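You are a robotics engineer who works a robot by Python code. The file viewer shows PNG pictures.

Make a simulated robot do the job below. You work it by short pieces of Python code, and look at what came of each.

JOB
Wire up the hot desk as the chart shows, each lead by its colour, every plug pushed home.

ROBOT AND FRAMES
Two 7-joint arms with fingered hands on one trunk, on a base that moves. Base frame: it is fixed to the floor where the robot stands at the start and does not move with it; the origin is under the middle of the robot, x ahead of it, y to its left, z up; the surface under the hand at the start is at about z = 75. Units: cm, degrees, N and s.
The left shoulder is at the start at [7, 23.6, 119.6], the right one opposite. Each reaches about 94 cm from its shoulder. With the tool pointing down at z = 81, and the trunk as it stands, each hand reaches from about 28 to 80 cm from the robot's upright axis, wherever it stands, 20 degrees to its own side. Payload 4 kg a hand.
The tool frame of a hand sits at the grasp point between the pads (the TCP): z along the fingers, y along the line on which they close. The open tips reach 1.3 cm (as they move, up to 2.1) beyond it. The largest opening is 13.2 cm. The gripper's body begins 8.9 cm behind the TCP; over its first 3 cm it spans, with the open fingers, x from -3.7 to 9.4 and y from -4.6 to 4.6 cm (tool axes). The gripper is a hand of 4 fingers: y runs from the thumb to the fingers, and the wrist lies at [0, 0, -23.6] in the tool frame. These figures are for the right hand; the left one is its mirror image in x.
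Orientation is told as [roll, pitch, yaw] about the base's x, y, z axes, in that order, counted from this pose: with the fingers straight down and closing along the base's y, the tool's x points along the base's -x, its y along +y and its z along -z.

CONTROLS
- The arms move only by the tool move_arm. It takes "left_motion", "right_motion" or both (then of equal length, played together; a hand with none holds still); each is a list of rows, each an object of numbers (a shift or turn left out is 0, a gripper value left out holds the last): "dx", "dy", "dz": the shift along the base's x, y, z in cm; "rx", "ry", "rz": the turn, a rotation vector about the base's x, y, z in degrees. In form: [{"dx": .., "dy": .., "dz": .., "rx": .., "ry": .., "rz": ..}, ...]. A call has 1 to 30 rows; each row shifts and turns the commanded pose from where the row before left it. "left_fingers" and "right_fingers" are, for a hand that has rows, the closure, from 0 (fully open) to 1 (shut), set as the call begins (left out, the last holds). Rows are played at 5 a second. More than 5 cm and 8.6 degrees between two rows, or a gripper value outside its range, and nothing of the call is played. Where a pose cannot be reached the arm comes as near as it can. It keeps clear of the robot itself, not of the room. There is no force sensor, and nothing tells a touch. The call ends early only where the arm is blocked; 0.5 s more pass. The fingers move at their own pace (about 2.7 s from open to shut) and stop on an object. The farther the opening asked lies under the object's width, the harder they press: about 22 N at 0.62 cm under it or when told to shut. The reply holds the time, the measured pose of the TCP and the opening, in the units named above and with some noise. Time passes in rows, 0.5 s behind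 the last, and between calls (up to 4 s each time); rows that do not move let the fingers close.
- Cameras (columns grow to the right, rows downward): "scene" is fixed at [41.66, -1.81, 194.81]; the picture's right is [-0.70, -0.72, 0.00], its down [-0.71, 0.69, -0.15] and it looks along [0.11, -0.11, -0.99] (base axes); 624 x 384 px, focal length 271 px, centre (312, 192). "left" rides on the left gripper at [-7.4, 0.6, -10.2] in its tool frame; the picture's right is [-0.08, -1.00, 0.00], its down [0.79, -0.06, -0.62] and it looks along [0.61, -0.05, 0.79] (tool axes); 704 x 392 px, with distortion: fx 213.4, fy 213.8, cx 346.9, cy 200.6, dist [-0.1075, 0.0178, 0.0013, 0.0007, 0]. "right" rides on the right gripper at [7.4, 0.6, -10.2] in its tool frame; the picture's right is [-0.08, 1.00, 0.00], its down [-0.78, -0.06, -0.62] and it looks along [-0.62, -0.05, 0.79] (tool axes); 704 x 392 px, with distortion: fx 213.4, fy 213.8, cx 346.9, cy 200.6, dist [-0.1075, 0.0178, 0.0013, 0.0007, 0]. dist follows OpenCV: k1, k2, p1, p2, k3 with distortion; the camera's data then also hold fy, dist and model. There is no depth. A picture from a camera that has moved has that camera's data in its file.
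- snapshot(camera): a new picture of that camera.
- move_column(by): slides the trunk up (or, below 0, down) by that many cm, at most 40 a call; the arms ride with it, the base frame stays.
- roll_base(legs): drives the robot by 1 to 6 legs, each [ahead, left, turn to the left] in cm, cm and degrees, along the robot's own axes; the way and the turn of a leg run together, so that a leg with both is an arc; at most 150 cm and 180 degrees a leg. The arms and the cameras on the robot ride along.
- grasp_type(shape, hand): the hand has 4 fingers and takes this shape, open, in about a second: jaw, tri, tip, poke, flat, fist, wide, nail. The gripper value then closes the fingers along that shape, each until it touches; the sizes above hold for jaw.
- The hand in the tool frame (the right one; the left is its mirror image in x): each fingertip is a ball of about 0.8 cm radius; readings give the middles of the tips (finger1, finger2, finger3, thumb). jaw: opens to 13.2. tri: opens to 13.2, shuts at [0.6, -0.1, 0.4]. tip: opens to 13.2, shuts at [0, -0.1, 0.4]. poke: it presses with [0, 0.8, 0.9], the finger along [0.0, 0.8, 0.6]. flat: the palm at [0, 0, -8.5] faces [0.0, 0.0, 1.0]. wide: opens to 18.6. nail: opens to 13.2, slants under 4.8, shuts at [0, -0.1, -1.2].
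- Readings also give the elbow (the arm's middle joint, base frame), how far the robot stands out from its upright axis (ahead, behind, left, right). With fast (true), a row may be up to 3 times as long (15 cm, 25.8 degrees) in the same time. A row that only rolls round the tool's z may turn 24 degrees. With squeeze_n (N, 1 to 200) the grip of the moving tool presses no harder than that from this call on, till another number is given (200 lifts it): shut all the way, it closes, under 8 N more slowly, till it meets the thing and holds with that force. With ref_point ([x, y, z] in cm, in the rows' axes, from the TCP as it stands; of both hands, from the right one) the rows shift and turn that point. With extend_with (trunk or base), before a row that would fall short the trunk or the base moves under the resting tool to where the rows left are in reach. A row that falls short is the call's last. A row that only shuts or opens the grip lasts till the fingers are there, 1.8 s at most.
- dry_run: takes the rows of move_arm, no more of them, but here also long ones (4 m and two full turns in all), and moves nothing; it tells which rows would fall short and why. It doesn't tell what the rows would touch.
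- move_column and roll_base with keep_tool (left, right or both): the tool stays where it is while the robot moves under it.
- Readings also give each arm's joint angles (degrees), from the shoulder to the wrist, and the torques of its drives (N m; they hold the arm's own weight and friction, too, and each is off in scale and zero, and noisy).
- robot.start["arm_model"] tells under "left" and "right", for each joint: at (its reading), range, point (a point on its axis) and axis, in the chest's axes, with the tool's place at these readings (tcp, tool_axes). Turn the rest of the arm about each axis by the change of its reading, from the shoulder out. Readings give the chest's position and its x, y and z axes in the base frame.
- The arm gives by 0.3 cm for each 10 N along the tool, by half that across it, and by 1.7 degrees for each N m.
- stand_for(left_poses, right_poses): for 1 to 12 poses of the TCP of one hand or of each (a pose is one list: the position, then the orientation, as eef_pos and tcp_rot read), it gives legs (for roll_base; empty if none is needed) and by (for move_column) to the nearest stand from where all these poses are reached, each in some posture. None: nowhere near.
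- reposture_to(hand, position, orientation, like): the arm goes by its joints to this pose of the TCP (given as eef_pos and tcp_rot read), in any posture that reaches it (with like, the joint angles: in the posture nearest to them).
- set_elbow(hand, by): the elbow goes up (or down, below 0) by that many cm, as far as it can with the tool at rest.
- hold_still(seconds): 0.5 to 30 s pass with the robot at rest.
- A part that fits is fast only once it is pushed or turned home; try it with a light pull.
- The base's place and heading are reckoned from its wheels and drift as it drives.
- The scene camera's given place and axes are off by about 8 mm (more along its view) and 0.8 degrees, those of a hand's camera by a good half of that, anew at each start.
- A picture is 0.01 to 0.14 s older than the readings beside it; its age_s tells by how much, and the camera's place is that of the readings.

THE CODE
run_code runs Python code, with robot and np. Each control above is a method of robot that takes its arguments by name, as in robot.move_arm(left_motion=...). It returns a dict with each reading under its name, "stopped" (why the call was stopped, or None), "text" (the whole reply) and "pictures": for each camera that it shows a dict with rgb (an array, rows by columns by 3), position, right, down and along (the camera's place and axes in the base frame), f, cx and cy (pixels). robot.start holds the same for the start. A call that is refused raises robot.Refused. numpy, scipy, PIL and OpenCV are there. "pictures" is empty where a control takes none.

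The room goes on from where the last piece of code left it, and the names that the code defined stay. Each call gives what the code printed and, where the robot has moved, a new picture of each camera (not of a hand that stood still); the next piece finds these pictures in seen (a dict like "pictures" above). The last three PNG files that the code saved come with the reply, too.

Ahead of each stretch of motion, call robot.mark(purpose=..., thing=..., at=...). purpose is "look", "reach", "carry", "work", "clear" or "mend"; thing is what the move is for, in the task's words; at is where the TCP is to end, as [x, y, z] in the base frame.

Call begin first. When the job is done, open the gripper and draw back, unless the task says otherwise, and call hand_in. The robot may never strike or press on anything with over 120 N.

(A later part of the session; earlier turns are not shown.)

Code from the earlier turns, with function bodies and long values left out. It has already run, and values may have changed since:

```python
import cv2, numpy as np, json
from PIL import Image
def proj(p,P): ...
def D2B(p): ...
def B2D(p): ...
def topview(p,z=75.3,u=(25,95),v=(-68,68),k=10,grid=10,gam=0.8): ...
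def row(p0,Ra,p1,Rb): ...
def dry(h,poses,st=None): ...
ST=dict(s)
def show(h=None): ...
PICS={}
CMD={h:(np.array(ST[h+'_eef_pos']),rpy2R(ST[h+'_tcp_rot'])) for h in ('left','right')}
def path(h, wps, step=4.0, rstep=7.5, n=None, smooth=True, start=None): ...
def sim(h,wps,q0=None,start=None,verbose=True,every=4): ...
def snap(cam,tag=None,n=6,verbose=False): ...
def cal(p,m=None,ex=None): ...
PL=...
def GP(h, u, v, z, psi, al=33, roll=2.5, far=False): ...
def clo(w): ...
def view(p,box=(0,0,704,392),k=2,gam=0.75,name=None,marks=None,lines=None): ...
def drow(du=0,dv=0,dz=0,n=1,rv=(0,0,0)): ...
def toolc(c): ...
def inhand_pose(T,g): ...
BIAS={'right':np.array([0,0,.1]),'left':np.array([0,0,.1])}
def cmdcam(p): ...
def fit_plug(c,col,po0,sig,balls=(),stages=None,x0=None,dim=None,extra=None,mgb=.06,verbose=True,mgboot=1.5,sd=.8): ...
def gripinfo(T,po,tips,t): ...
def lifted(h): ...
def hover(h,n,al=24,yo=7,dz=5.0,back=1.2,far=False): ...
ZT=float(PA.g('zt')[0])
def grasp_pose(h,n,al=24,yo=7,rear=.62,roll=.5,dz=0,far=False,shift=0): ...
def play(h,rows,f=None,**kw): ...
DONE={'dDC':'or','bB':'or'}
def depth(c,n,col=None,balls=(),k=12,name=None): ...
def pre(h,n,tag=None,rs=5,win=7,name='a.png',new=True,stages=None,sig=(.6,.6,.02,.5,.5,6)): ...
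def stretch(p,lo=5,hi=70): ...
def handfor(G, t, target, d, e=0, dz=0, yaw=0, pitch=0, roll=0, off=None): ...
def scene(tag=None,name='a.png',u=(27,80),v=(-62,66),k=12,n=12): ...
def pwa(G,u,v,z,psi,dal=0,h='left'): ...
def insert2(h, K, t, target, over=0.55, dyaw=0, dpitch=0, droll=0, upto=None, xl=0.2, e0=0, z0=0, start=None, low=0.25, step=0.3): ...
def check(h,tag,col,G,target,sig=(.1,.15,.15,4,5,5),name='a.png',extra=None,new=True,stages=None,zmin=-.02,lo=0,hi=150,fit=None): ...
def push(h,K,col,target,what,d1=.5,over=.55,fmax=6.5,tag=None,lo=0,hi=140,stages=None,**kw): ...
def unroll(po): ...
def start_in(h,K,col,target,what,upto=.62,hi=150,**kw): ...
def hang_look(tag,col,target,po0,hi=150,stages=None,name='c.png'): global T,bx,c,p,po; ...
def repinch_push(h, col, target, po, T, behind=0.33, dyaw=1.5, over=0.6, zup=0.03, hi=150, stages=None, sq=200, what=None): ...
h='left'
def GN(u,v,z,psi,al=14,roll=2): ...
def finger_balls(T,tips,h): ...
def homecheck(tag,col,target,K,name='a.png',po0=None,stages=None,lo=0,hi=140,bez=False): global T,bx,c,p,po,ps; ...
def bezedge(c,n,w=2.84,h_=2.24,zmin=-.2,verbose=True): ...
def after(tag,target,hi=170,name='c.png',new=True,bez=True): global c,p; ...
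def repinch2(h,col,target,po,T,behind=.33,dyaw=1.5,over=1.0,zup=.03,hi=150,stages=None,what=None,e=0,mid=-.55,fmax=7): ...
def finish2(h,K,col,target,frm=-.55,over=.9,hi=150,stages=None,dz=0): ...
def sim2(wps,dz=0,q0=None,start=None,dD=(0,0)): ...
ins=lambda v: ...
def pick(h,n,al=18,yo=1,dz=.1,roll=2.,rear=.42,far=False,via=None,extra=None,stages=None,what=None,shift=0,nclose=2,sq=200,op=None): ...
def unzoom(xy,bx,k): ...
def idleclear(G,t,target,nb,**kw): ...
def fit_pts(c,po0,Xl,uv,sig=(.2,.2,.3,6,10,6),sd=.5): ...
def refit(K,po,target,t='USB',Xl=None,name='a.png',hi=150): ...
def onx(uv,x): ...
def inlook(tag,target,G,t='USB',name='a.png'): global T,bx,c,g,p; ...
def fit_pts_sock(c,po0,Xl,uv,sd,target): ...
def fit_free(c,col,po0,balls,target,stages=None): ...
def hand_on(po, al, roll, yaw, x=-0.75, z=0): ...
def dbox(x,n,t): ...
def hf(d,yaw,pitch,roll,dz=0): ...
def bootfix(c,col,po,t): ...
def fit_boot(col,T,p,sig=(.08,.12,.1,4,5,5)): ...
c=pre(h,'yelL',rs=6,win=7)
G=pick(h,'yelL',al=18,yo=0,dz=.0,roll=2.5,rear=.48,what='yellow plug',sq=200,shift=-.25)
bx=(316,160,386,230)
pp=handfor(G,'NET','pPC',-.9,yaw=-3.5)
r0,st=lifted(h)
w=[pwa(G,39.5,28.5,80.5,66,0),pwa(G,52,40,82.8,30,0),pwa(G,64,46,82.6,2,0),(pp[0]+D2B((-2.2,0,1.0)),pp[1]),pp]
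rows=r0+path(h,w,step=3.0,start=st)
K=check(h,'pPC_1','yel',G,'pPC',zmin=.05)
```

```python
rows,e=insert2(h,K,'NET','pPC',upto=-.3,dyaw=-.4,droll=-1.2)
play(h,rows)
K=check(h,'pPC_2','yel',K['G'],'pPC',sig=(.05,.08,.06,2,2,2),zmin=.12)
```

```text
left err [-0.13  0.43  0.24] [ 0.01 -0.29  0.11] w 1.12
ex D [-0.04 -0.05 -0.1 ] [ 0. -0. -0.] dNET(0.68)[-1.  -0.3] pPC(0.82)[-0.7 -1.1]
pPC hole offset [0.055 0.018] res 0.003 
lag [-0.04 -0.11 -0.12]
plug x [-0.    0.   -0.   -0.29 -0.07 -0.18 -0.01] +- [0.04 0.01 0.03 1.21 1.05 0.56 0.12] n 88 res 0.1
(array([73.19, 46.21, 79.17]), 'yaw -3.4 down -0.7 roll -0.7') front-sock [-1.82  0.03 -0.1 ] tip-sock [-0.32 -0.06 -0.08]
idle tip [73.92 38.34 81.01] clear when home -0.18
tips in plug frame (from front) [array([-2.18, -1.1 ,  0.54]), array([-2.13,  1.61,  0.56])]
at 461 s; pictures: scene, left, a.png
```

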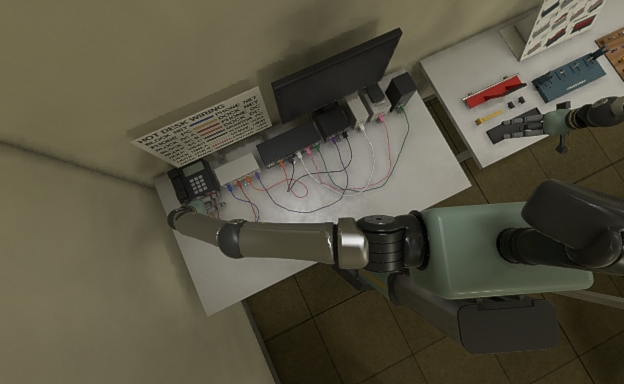

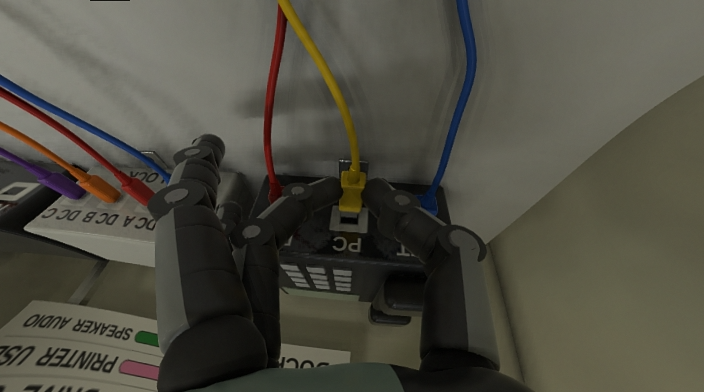

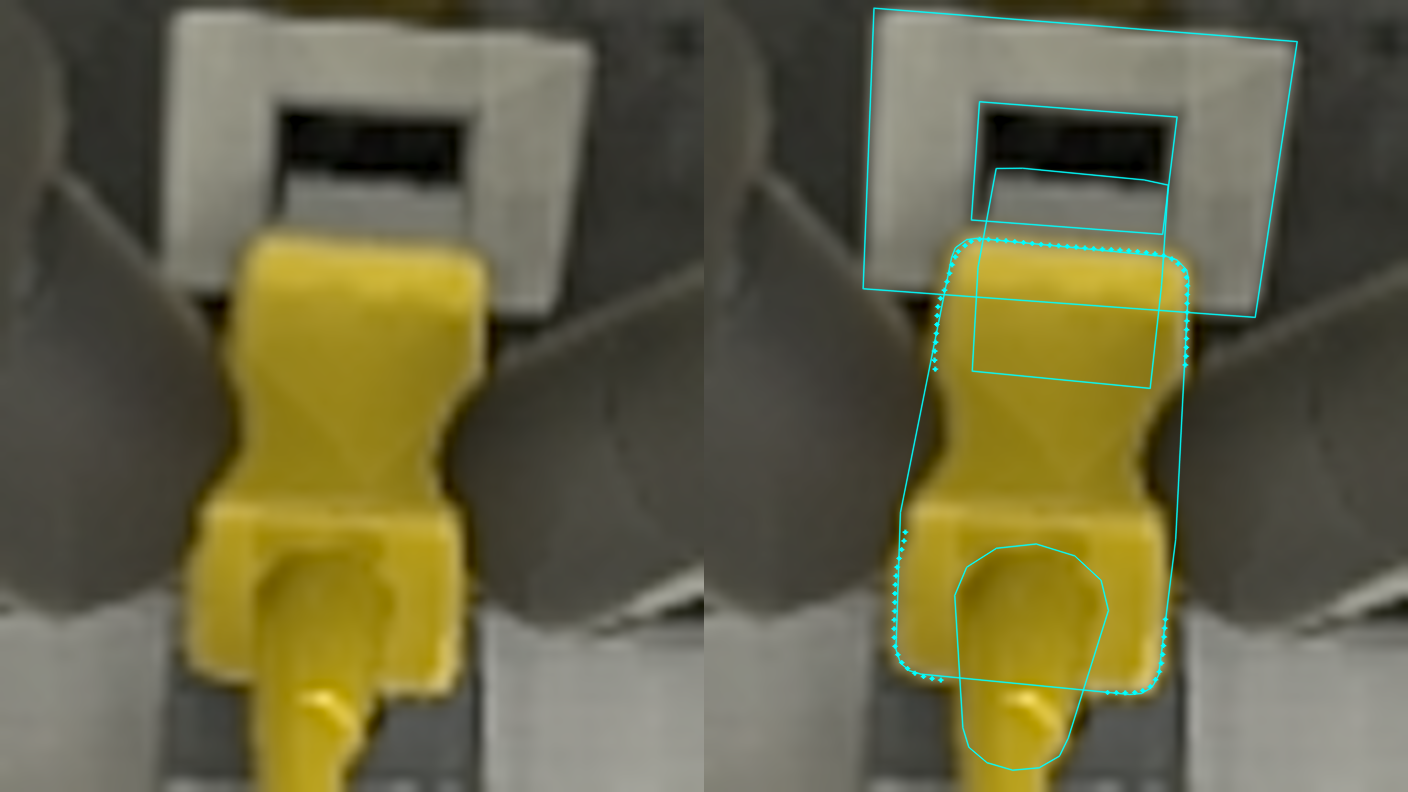

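```python
push(h,K,'yel','pPC','yellow plug into PHONE PC',low=.15,over=1.0,fmax=7,d1=.6,z0=.02,hi=150)
```

```text
left err [-0.3   0.67  0.27] [ 0.11 -0.2   0.24] w 1.12
entry force [ 2.8  0.7 -1.4] lag [-0.17  0.25  0.03]
left err [-1.21  0.75  0.28] [ 0.35  0.49 -0.21] w 1.08
home force [16.8  2.1 -3.2] [[-2.31, 7.8, 0.42], [-0.01, 1.2, 0.55], [2.31, 7.81, 0.37], [0.04, -1.37, 0.31]]
ex D [-1.07  0.17  0.01] [0. 0. 0.] 
lag [-1.03  0.28  0.13]
if no slip: front [-0.06  0.11  0.01]
pPC (array([74.99, 46.25, 79.19]), 'yaw -3.4 down -3.7 roll 1.4') front-sock [-0.01  0.07 -0.02] +- 0.08 bias 0.24 n 83 res 0.22
tips in plug frame (from front) [array([-2.16, -1.17,  0.7 ]), array([-2.11,  1.41,  0.7 ]), array([-0.07, -7.73,  2.01]), array([-4.57, -7.73,  0.95])]
at 464 s; pictures: scene, left, a.png
```

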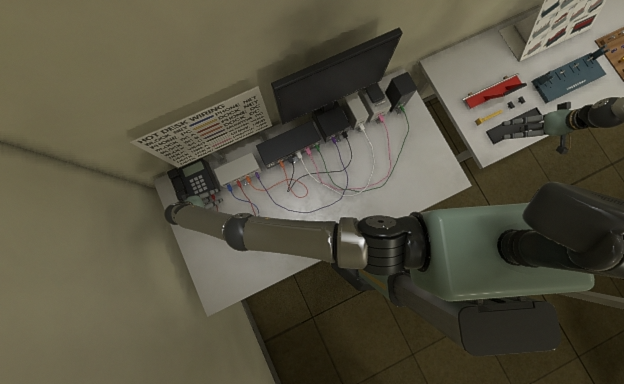

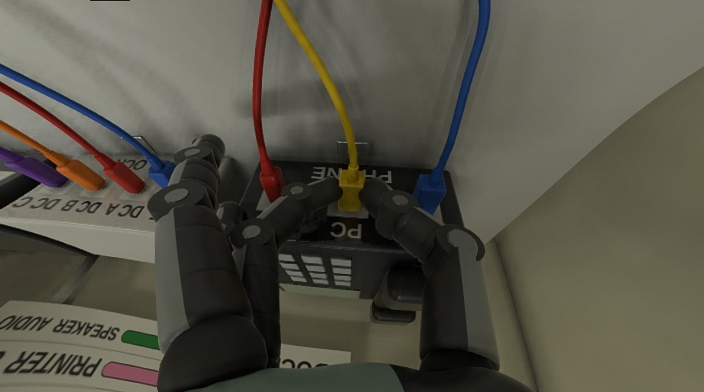

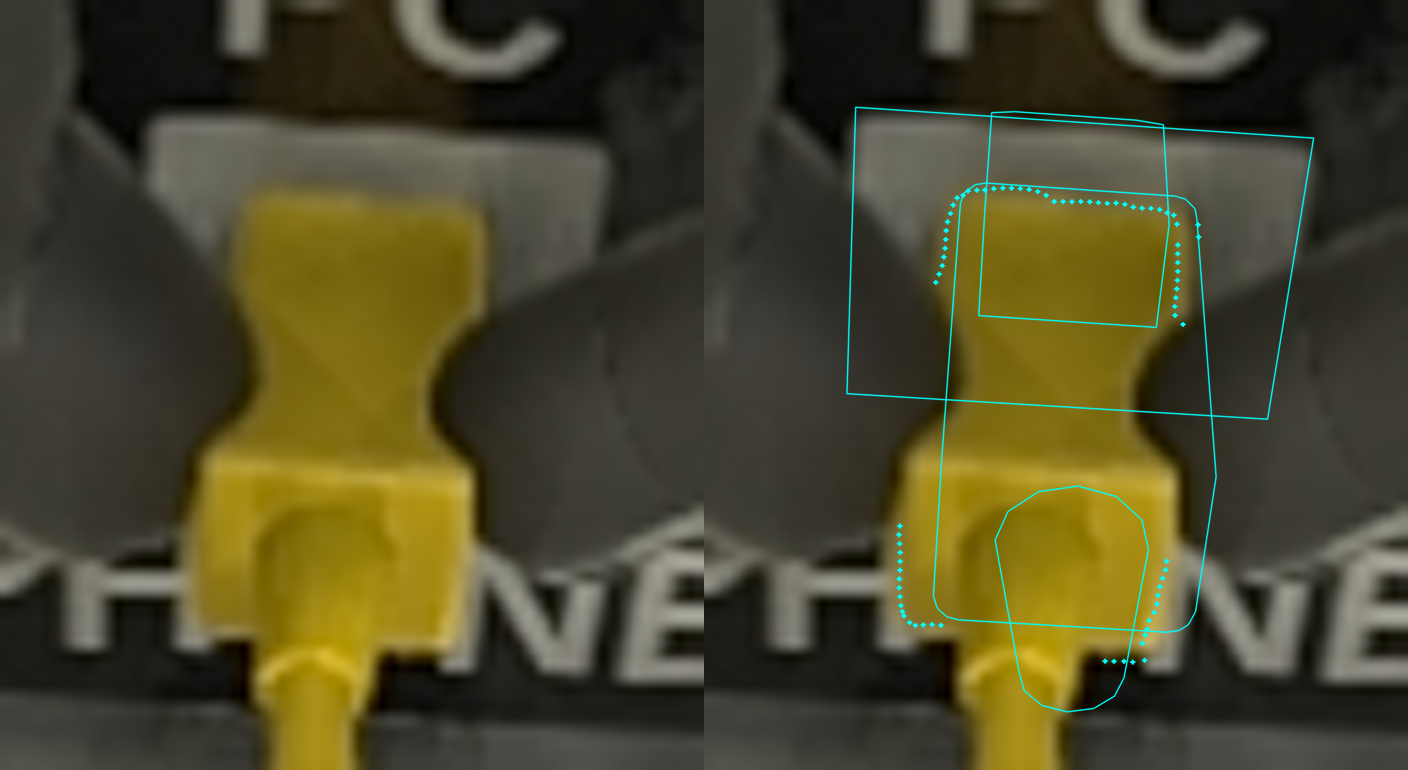

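```python
DONE['pPC']='yel'
play(h,drow(dv=-.17,du=.03,dz=-.04)+drow(dv=-.17,du=.03,dz=-.04)+drow(n=1)+drow(du=-1.05,dv=.12))
p0,R_=CMD[h];a=(p0,R_);a1=(a[0]+D2B((0,0,.1)),R_);a2=(a[0]+D2B((-.5,0,.9)),R_);b=(a[0]+D2B((-2.0,-.3,2.6)),R_)
robot.mark(purpose='clear',thing='yellow plug in PHONE PC',at=b[0].tolist())
play(h,[row(*a,*a1),row(*a1,*a2),row(*a2,*b)],clo(2.4))
after('pPC_after','pPC',hi=150)
ims=[depth(c,k_) for k_ in('pPC','pDC','pNET','bA','bB','bC')]
Image.fromarray(np.vstack([np.hstack([cv2.resize(i,(450,450)) for i in ims[j:j+3]]) for j in(0,3)])).save('b.png')
q=scene('s_ppc','a.png',u=(27,80),v=(-62,55),k=14)
```

```text
left err [-0.3   0.95  0.25] [ 0.21 -0.1  -0.13] w 1.08
left err [-0.08  0.44  0.1 ] [ 0.39 -0.31  0.12] w 2.23
ex D [ 0.06 -0.09 -0.  ] [0.01 0.   0.01] dNET(0.98)[ 0. -0.]
pPC bezel offset [ 0.079 -0.061] size 0.023 res 0.012
pPC (array([75.06, 46.05, 79.28]), 'yaw 2.9 down -0.2 roll 4.3') front-sock [ 0.06  0.01 -0.  ] +- 0.09 bias 0.1 n 85 res 0.24
pPC (array([74.96, 46.05, 79.28]), 'yaw 1.3 down -0.5 roll 0.4') front-sock [-0.04 -0.03  0.  ] +- 0.08 bias -0.19 n 88 res 0.05
pDC (array([74.83, 41.12, 79.27]), 'yaw -0.8 down -0.7 roll -1.7') front-sock [-0.18 -0.02  0.  ] +- 0.23 bias 0.03 n 51 res 0.09
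pNET (array([74.9, 51.1, 79.3]), 'yaw -0.3 down 0.3 roll 1.1') front-sock [-0.13 -0.    0.  ] +- 0.08 bias -0.13 n 92 res 0.09
bA (array([74.83, 28.7 , 79.34]), 'yaw 3.1 down 0.2 roll 0.1') front-sock [-0.11 -0.04  0.05] +- 0.16 bias 0.03 n 42 res 0.08
bB (array([74.71, 24.37, 79.38]), 'yaw 0.5 down 1.0 roll -2.3') front-sock [-0.2  -0.03  0.07] +- 0.06 bias -0.06 n 95 res 0.06
bC (array([74.73, 20.06, 79.33]), 'yaw -2.6 down -0.5 roll 0.6') front-sock [-0.16 -0.01  0.05] +- 0.07 bias 0.04 n 99 res 0.11
at 467 s; pictures: scene, left, c.png, b.png, a.png
```

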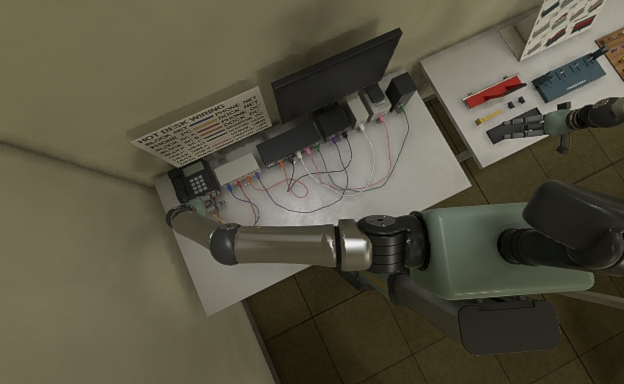

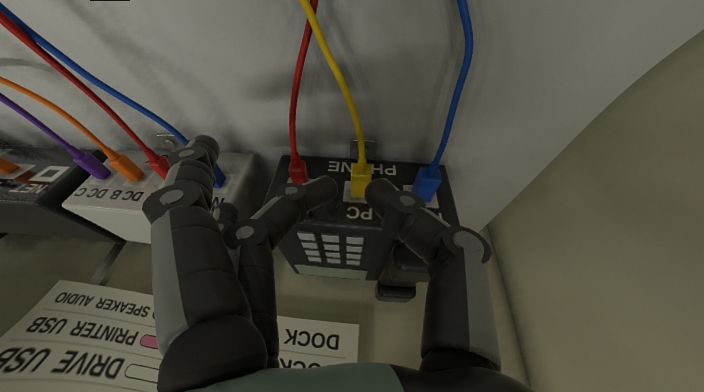

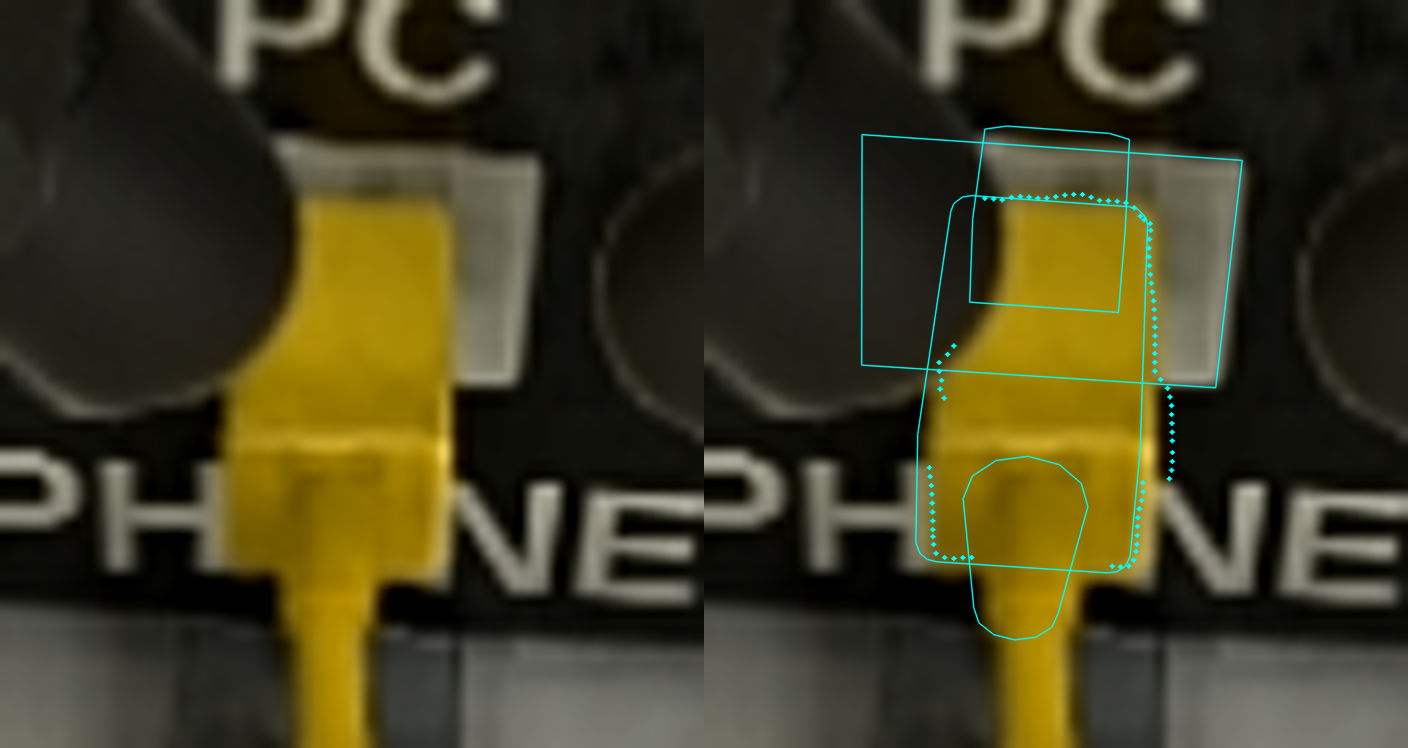

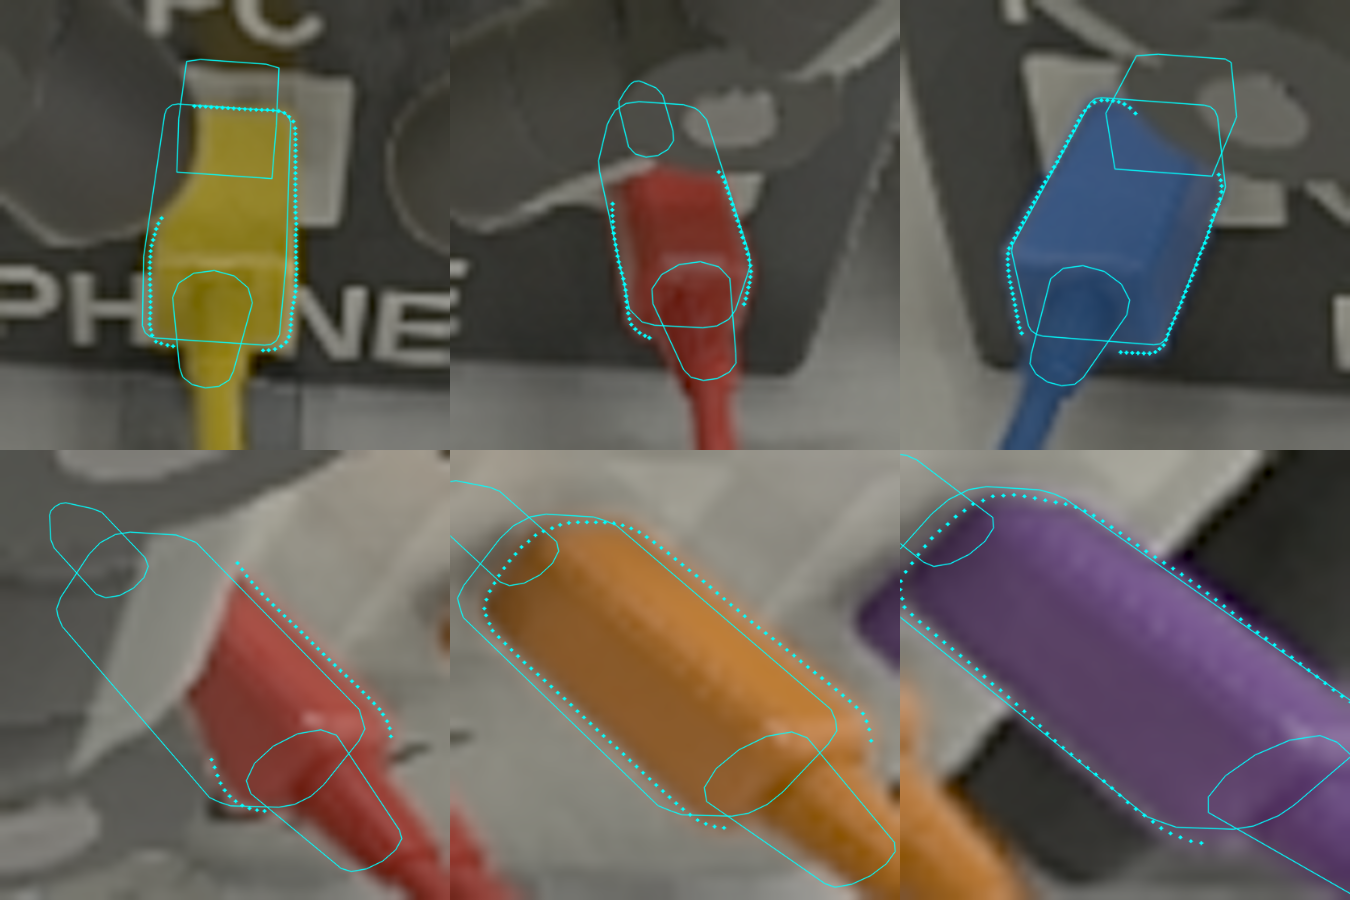

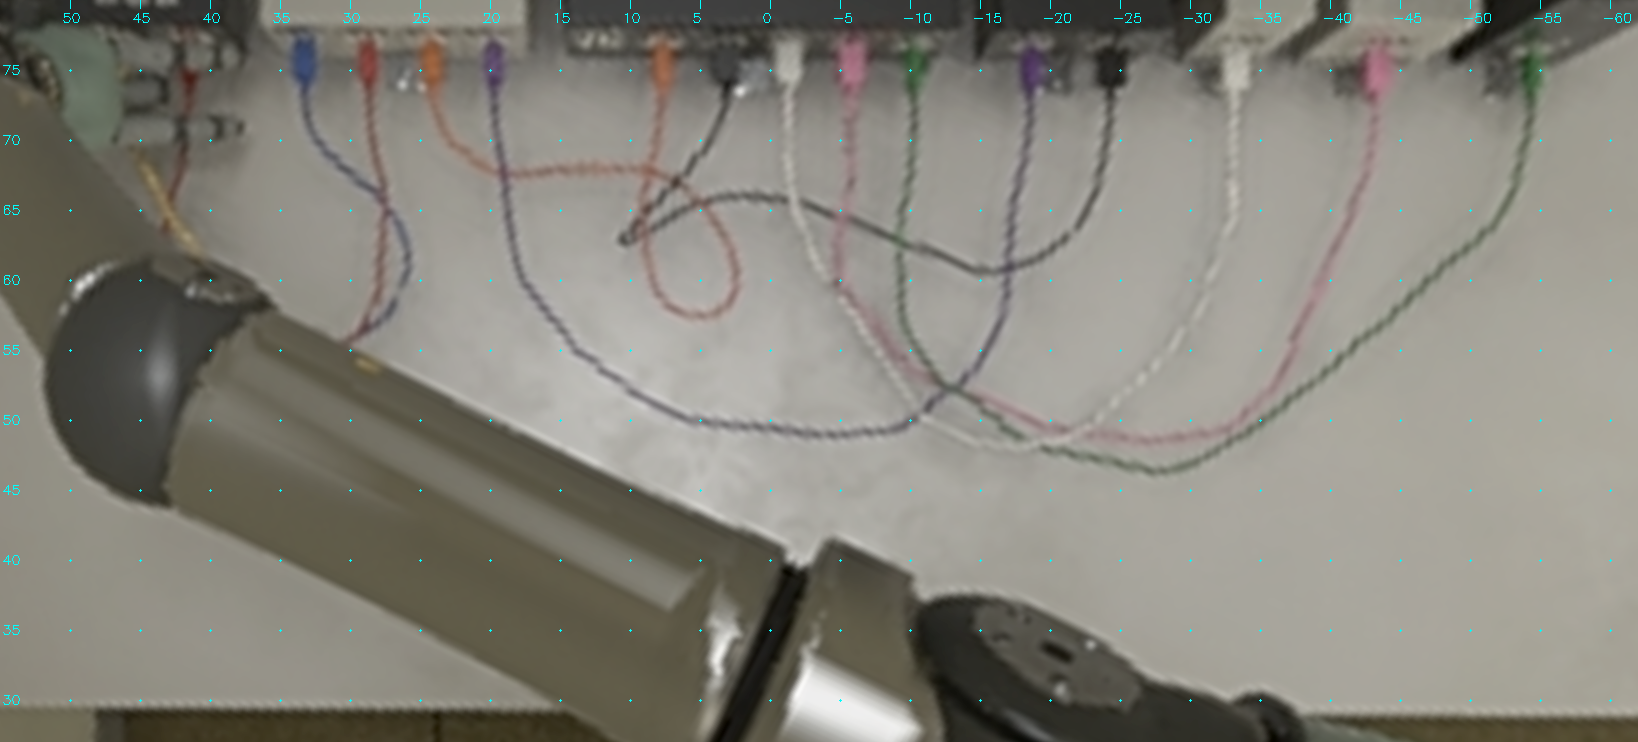

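```python
pr=snap('right','r_yel',n=8);cr=dict(pr)
pts=np.array([D2B((36.5,v_,ZT)) for v_ in(-20,-6,10)]);print(proj(cr,pts).round(0))
Image.fromarray(view(stretch(pr,0,170),(0,0,704,392),2,gam=.8)).save('a.png')
```

```text
[[    3523.    -3021.]
 [   48167.   -41495.]
 [ 2696139. -2074919.]]
at 467 s; pictures: a.png
```

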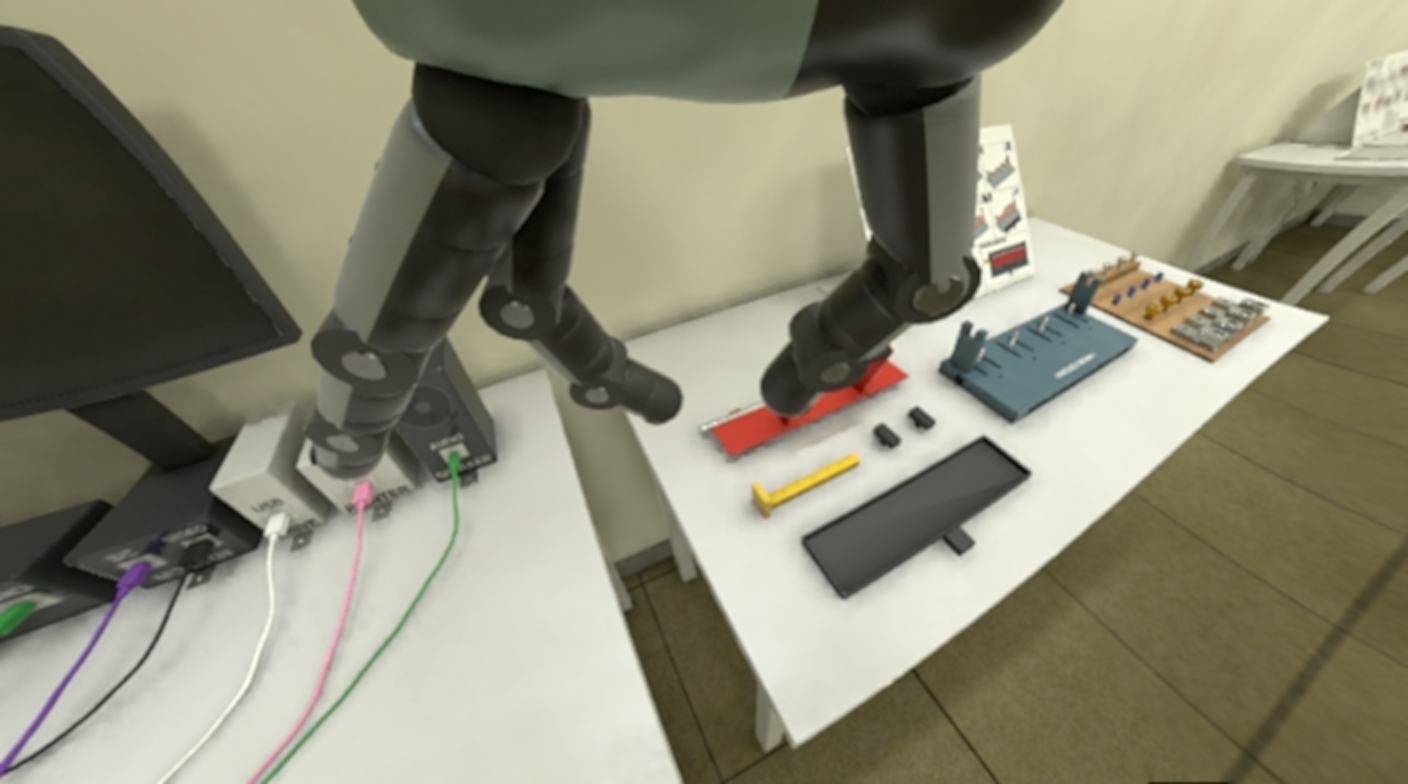

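```python
wps=[GP(h,65,42,86,-12,18),GP(h,53,26,86.5,-48,18),GP(h,41,5,84,-88,18)]
print(dry(h,wps+[GP(h,36.5,-5,76,-100,18)],ST)['text'][:300]);sim(h,wps+[GP(h,36.5,-5,76,-100,18)],every=4)
rows=path(h,wps,step=4.3,rstep=7.8);print(len(rows))
robot.mark(purpose='reach',thing='other yellow plug',at=wps[-1][0].tolist())
play(h,rows,clo(2.6));show(h)
p=snap(h,'yelR_far',n=8);c=cal(cmdcam(p))
Image.fromarray(topview(c,z=ZT+.5,u=(26,50),v=(-22,14),k=36,grid=2)).save('a.png')
```

```text
every row is in reach
left fingertips at the last pose, as now bent (base frame): [[26.6, -9.8, 76.4], [31.6, -15.2, 76.2], [24.7, -13.8, 77.7], [34.9, -16.9, 76.2]]
0 [ 23.  94. -93.  63.  -3.  31.  13.] 0.0 [ 45.  30. 134.]
4 [ 16. 109. -97.  96.   8.  19.  -9.] 0.0 [ 42.  30. 143.]
8 [ 10. 112. -95. 117.   7.   7. -38.] 0.0 [ 43.  29. 144.]
12 [  7. 103. -90. 133.   0. -13. -61.] 0.0 [ 45.  30. 140.]
16 [  7.  76. -89. 128.  -8. -33. -71.] 0.0 [ 46.  27. 123.]
13
left err [-0.22  0.63  0.4 ] [-0.21 -0.13  0.23] w 2.75
left D [40.8   5.77 84.84] rpy [2.5, 18.2, 74.8] w 2.75 q [4.9, 102.6, -90.2, 134.8, 0.8, -14.8, -65.3] el [ 45.  30. 140.]
at 470 s; pictures: scene, left, a.png
```

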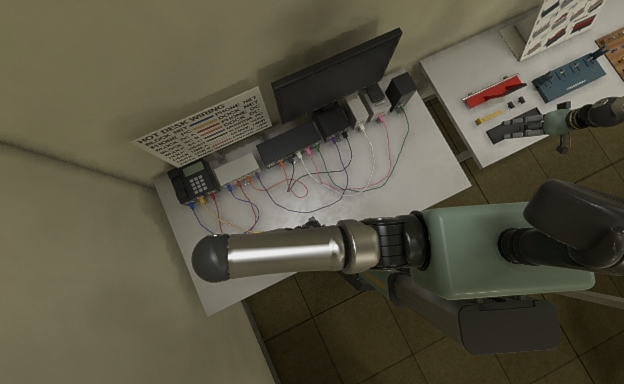

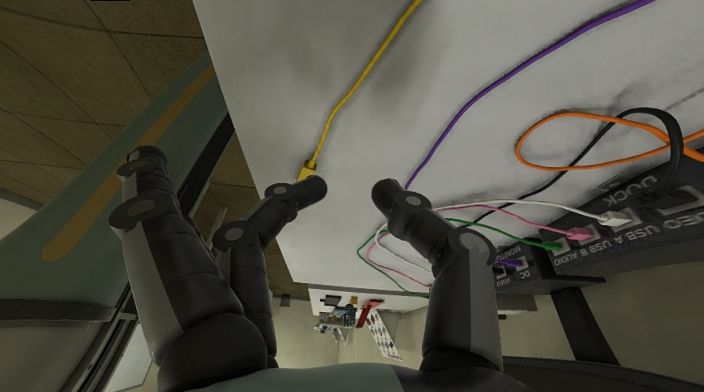

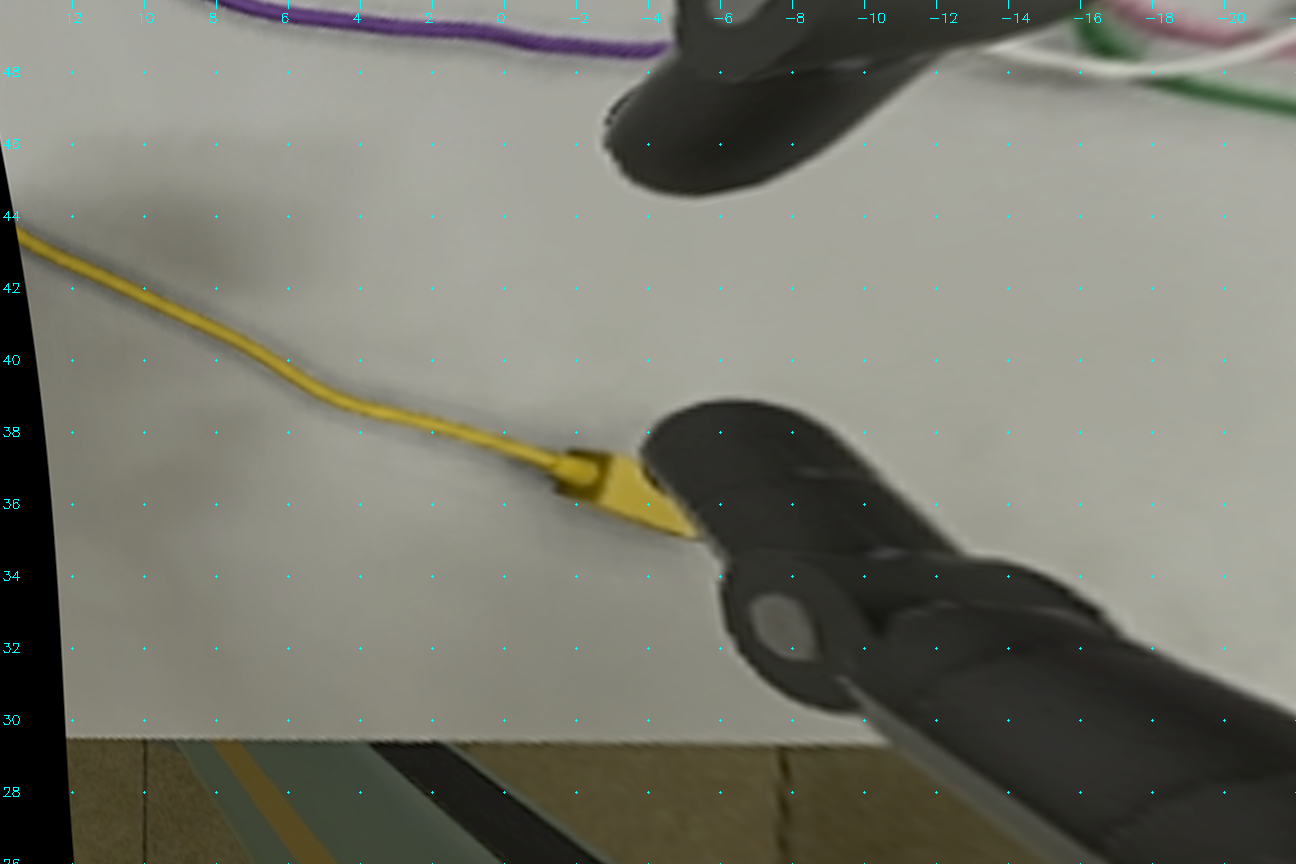

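```python
n='yelR';PL[n]=[36.35,-3.45,-108.];BIAS[h]=D2B((-.15,.55,.38));hv=hover(h,n,al=18,yo=0,dz=4.0);hv=(hv[0]-BIAS[h],hv[1])
print(dry(h,[hv,grasp_pose(h,n,al=18,yo=0,dz=0,roll=2.5,rear=.48)],ST)['text'][:30])
robot.mark(purpose='reach',thing='other yellow plug',at=hv[0].tolist())
play(h,path(h,[hv],step=3,rstep=7));show(h)
c=pre(h,'yelR',rs=6,win=7,sig=(.6,.6,.02,.5,.5,8))
```

```text
every row is in reach
left fin
left err [0.03 0.7  0.23] [-0.41  0.1   0.2 ] w 2.75
left D [37.18 -1.38 80.11] rpy [2.6, 18.4, 54.8] w 2.75 q [6.1, 85.5, -85.9, 132.6, -12.1, -27.8, -76.7] el [ 46.  29. 129.]
ex D [ 0.01 -0.01 -0.1 ] [0. 0. 0.] 
bias [-0.14  0.54  0.28]
plug x [ 0.03  0.01 -0.   -0.14  0.04 -3.13 -0.04] +- [0.03 0.01 0.02 0.47 0.48 0.55 0.09] n 113 res 0.17
yelR [  36.43   -3.67 -111.13]
at 472 s; pictures: scene, left, a.png
```

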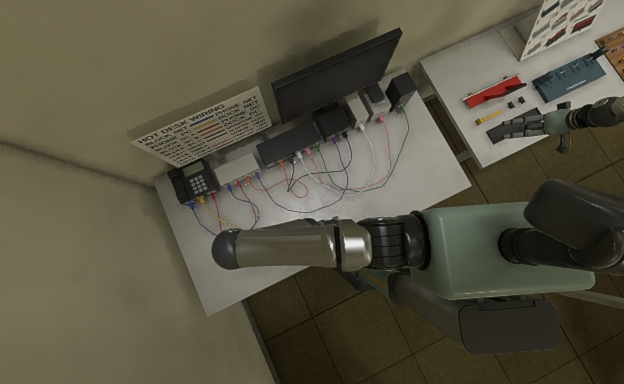

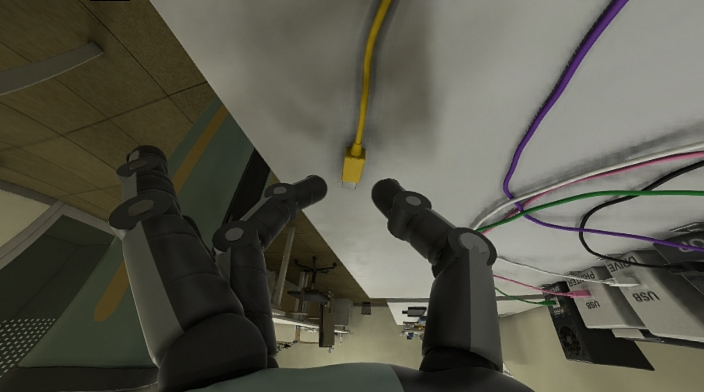

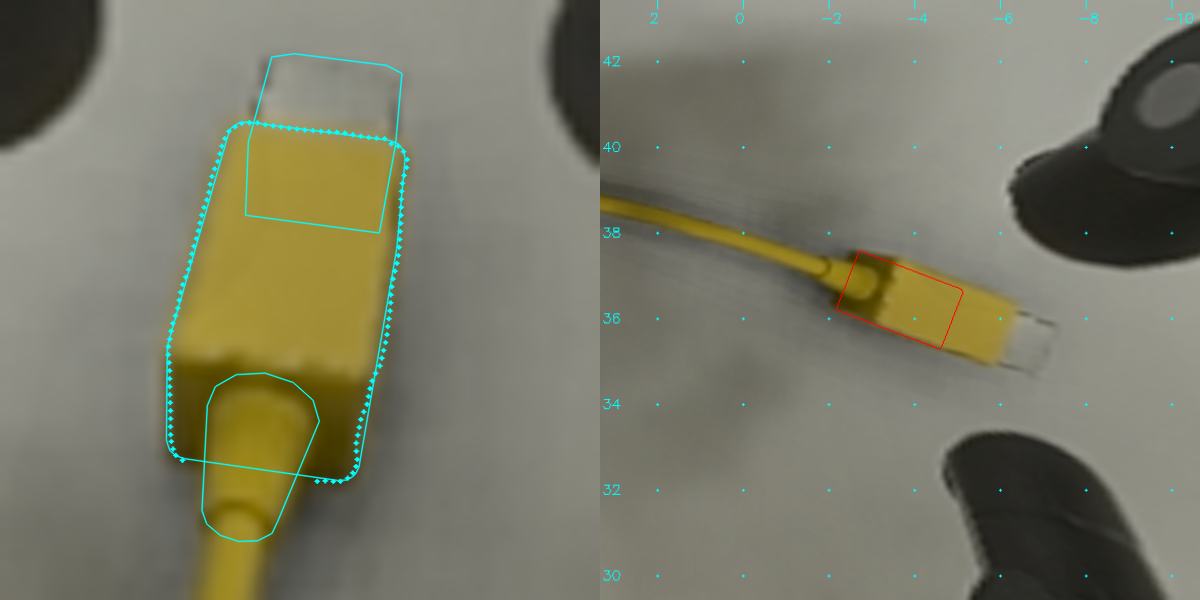

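```python
G=pick(h,'yelR',al=18,yo=0,dz=-.03,roll=2.5,rear=.48,what='other yellow plug',sq=200,shift=0)
```

```text
left err [-0.07  0.56  0.57] [-0.54 -0.54  0.34] w 2.83
force [ -1.5  -1.1 -12.7]
left err [-0.06  0.5   0.41] [-0.63 -0.5   0.35] w 1.37
[[-2.38, 9.04, -0.2], [-0.03, 1.09, 0.54], [2.31, 8.88, -0.19], [-0.01, -1.56, 0.18]] force [ -2.6  -1.1 -15.3]
ex D [ 0.05 -0.14  0.18] [0. 0. 0.] 
lag [ 0.05 -0.14  0.18]
plug x [-0.03 -0.03 -0.02  1.81 -1.05  1.07 -0.19] +- [0.06 0.01 0.04 1.49 1.1  0.65 0.13] n 87 res 0.09
(array([36.64, -3.71, 75.73]), 'yaw -110.1 down -1.1 roll 1.8') half height 0.64
tips in plug frame (from front) [array([-2.  , -1.18,  0.4 ]), array([-2.05,  1.49,  0.57]), array([ 0.1 , -7.77,  1.63]), array([-4.29, -7.8 ,  0.26])]
at 475 s; pictures: scene, left, a.png
```

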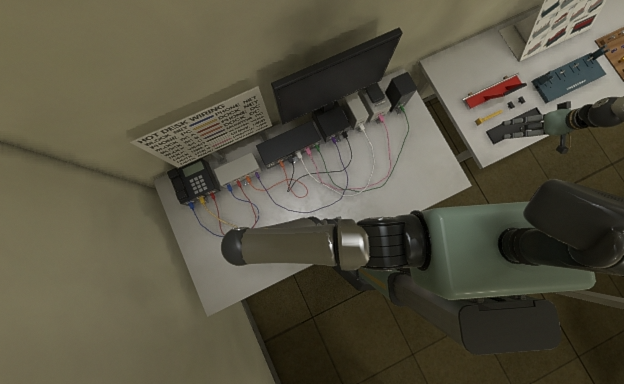

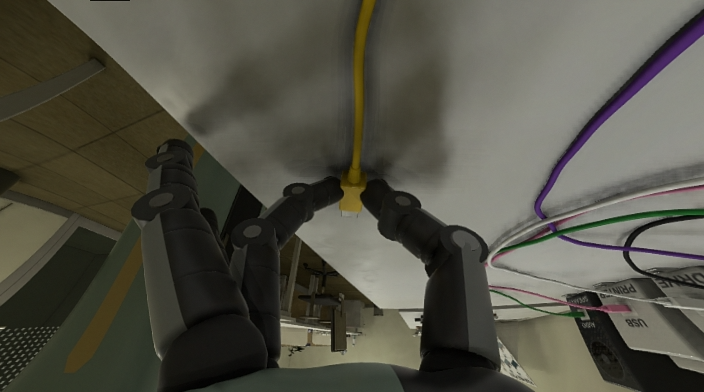

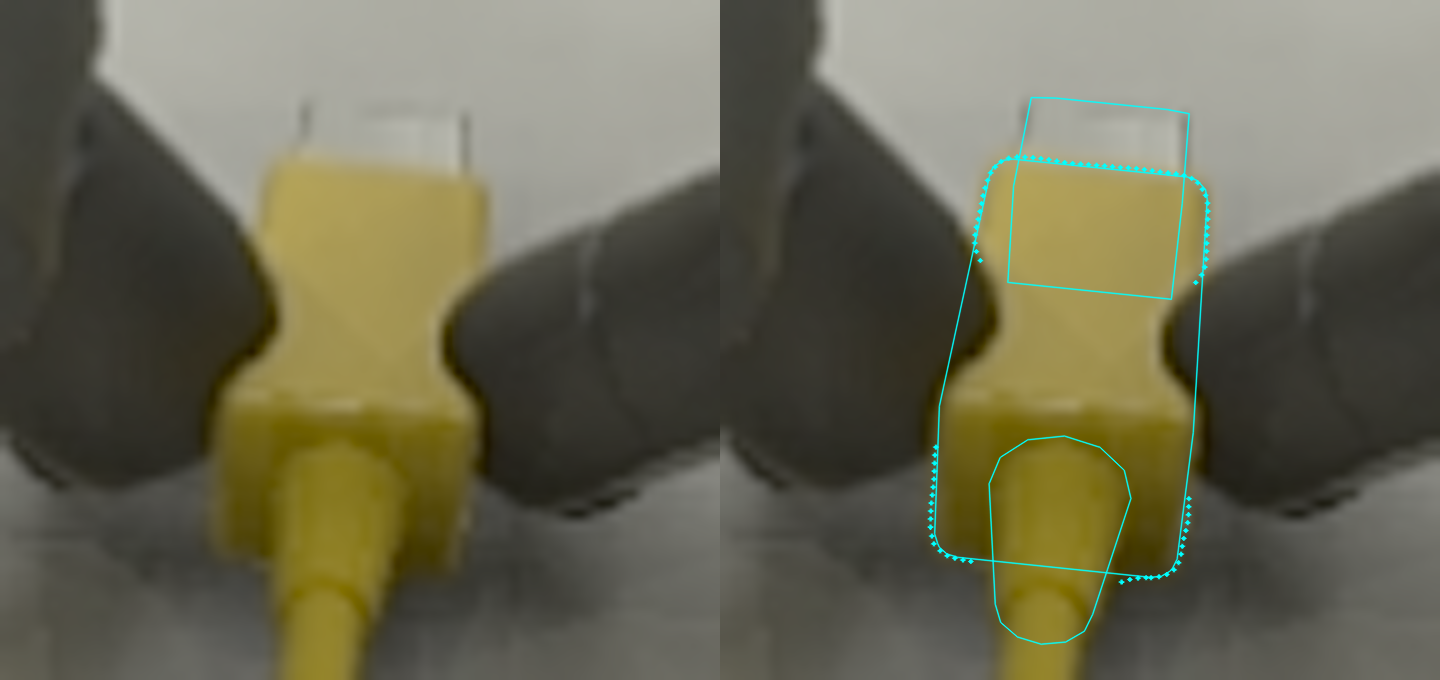

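```python
BIAS[h]=D2B((-.08,.48,.2))
pp=handfor(G,'NET','dNET',-.8,yaw=-4.3,roll=-1,pitch=1);r0,st=lifted(h)
for kw in(dict(yaw=-4.3,roll=-1,pitch=0),):
    P_,R_=handfor(G,'NET','dNET',1.5,off=np.zeros(3),**kw);f_=lambda x:B2D(P_+R_@np.array(x)).round(2)
    print(kw,'far',f_([2.3,7.8,.38]),'near',f_([-2.3,7.8,.38]),'finger',f_([0,1.1,.5]),'knuckle',f_([0,3.0,-.9]))
w=[pwa(G,40.5,2,80.5,-82,0),pwa(G,49,9,84,-42,0),pwa(G,60,12.5,84.3,-12,0),pwa(G,68.3,12.9,83,-4,0),(pp[0]+D2B((-1.3,0,1.0)),pp[1]),pp]
print(dry(h,[st]+w+[(pp[0]+D2B((3.4,0,0)),pp[1])],ST)['text'][:30]);sim(h,[st]+w,every=5)
rows=r0+path(h,w,step=2.8,start=st);print(len(rows))
robot.mark(purpose='carry',thing='other yellow plug to DOCK NET',at=pp[0].tolist())
play(h,rows);show(h);print(ST[h+'_fingertips'])
K=check(h,'dNET_1','yel',G,'dNET',zmin=.05)
```

```text
{'yaw': -4.3, 'roll': -1, 'pitch': 0} far [75.58  4.93 81.1 ] near [71.2   5.23 79.73] finger [74.05 11.71 79.75] knuckle [73.47  9.98 81.24]
every row is in reach
left fin
0 [  6.  82. -85. 130. -14. -28. -73.] 0.0 [ 46.  28. 127.]
5 [  3.  97. -87. 132.   4. -20. -47.] 0.0 [ 45.  30. 136.]
10 [  7. 104. -85. 129.   5. -19.  -9.] 0.0 [ 45.  29. 140.]
15 [ 18.  92. -68. 110. -23. -17.  25.] 0.0 [ 47.  29. 134.]
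16 [ 19.  86. -66. 101. -27. -14.  22.] 0.0 [ 48.  28. 130.]
21
left err [-0.21  0.59  0.28] [ 0.18 -0.36  0.19] w 1.13
left D [71.6  12.98 80.28] rpy [4.7, 16.6, 158.0] w 1.13 q [19.9, 88.1, -67.8, 102.5, -25.6, -13.9, 22.7] el [ 48.  28. 131.]
[[-2.28, 7.84, 0.42], [-0.03, 1.09, 0.54], [2.35, 7.8, 0.32], [-0.04, -1.64, 0.32]]
ex D [-0.04  0.02  0.06] [0. 0. 0.] dNET(0.90)[1.5 0.1]
dNET hole offset [-0.103 -0.008] res 0.002 
lag [-0.04  0.12  0.07]
plug x [-0.03 -0.   -0.06 -2.04 -0.85 -0.59 -0.05] +- [0.08 0.01 0.07 1.36 1.22 0.57 0.14] n 91 res 0.08
(array([72.46, 12.96, 79.35]), 'yaw -5.1 down -0.1 roll -2.9') front-sock [-2.36  0.24  0.07] tip-sock [-0.86  0.1   0.07]
idle tip [73.32  5.06 81.25] clear when home -0.3
tips in plug frame (from front) [array([-1.95, -1.19,  0.42]), array([-2.02,  1.54,  0.55])]
at 480 s; pictures: scene, left, a.png
```

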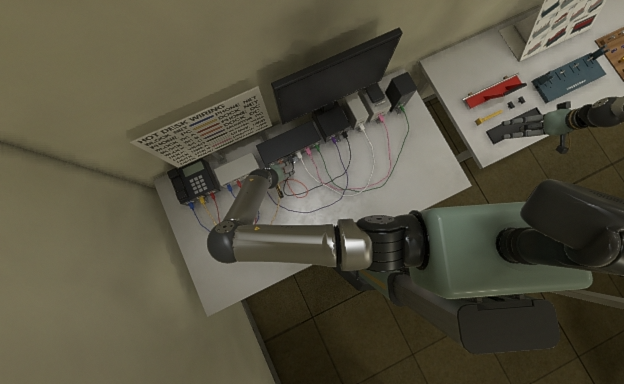

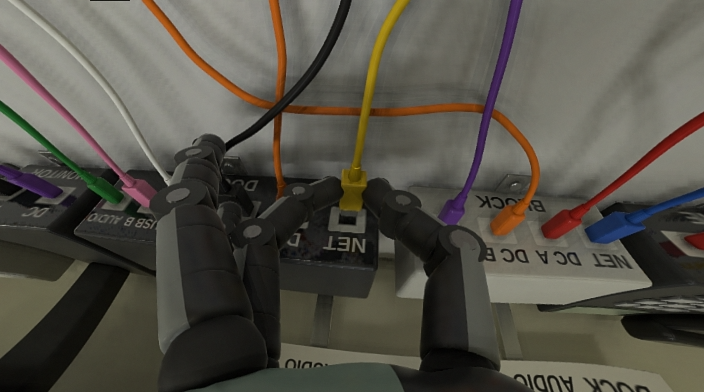

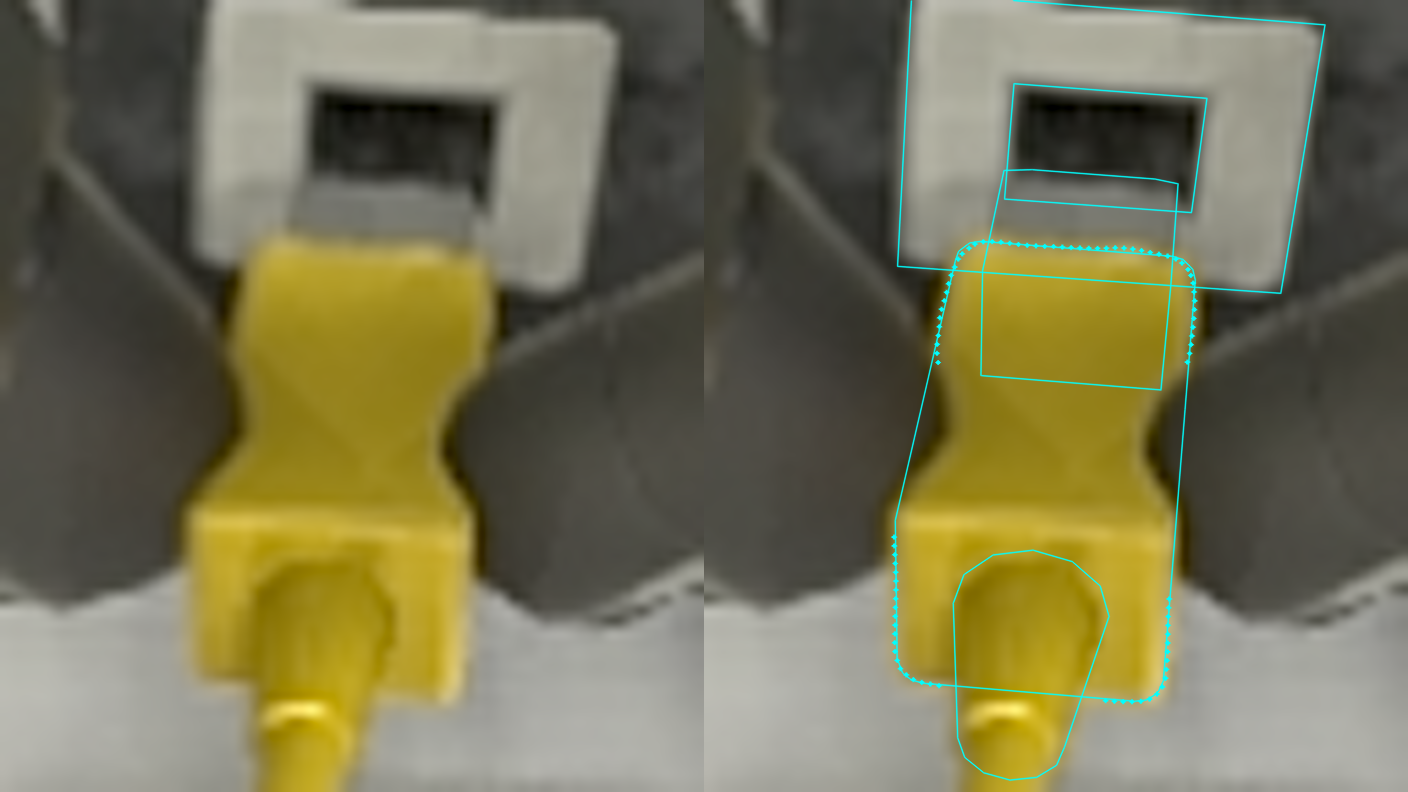

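```python
rows,e=insert2(h,K,'NET','dNET',upto=-.3,dyaw=-.4,droll=1.3)
play(h,rows)
K=check(h,'dNET_2','yel',K['G'],'dNET',sig=(.05,.08,.06,2,2,2),zmin=.12)
```

```text
left err [-0.22  0.63  0.2 ] [ 0.04 -0.25  0.12] w 1.13
ex D [-0.05 -0.01  0.02] [ 0. -0. -0.] dNET(0.85)[ 0.2 -0.8]
dNET hole offset [-0.025  0.022] res 0.005 
lag [-0.05  0.01 -0.01]
plug x [-0.    0.   -0.   -0.21 -0.12 -0.11 -0.03] +- [0.04 0.01 0.03 1.15 1.07 0.51 0.13] n 89 res 0.08
(array([73.  , 12.78, 79.21]), 'yaw -5.6 down -0.1 roll -1.8') front-sock [-1.81  0.04 -0.08] tip-sock [-0.32 -0.11 -0.08]
idle tip [73.81  4.83 80.93] clear when home -0.26
tips in plug frame (from front) [array([-1.94, -1.2 ,  0.42]), array([-2.02,  1.54,  0.56])]
at 480 s; pictures: scene, left, a.png
```

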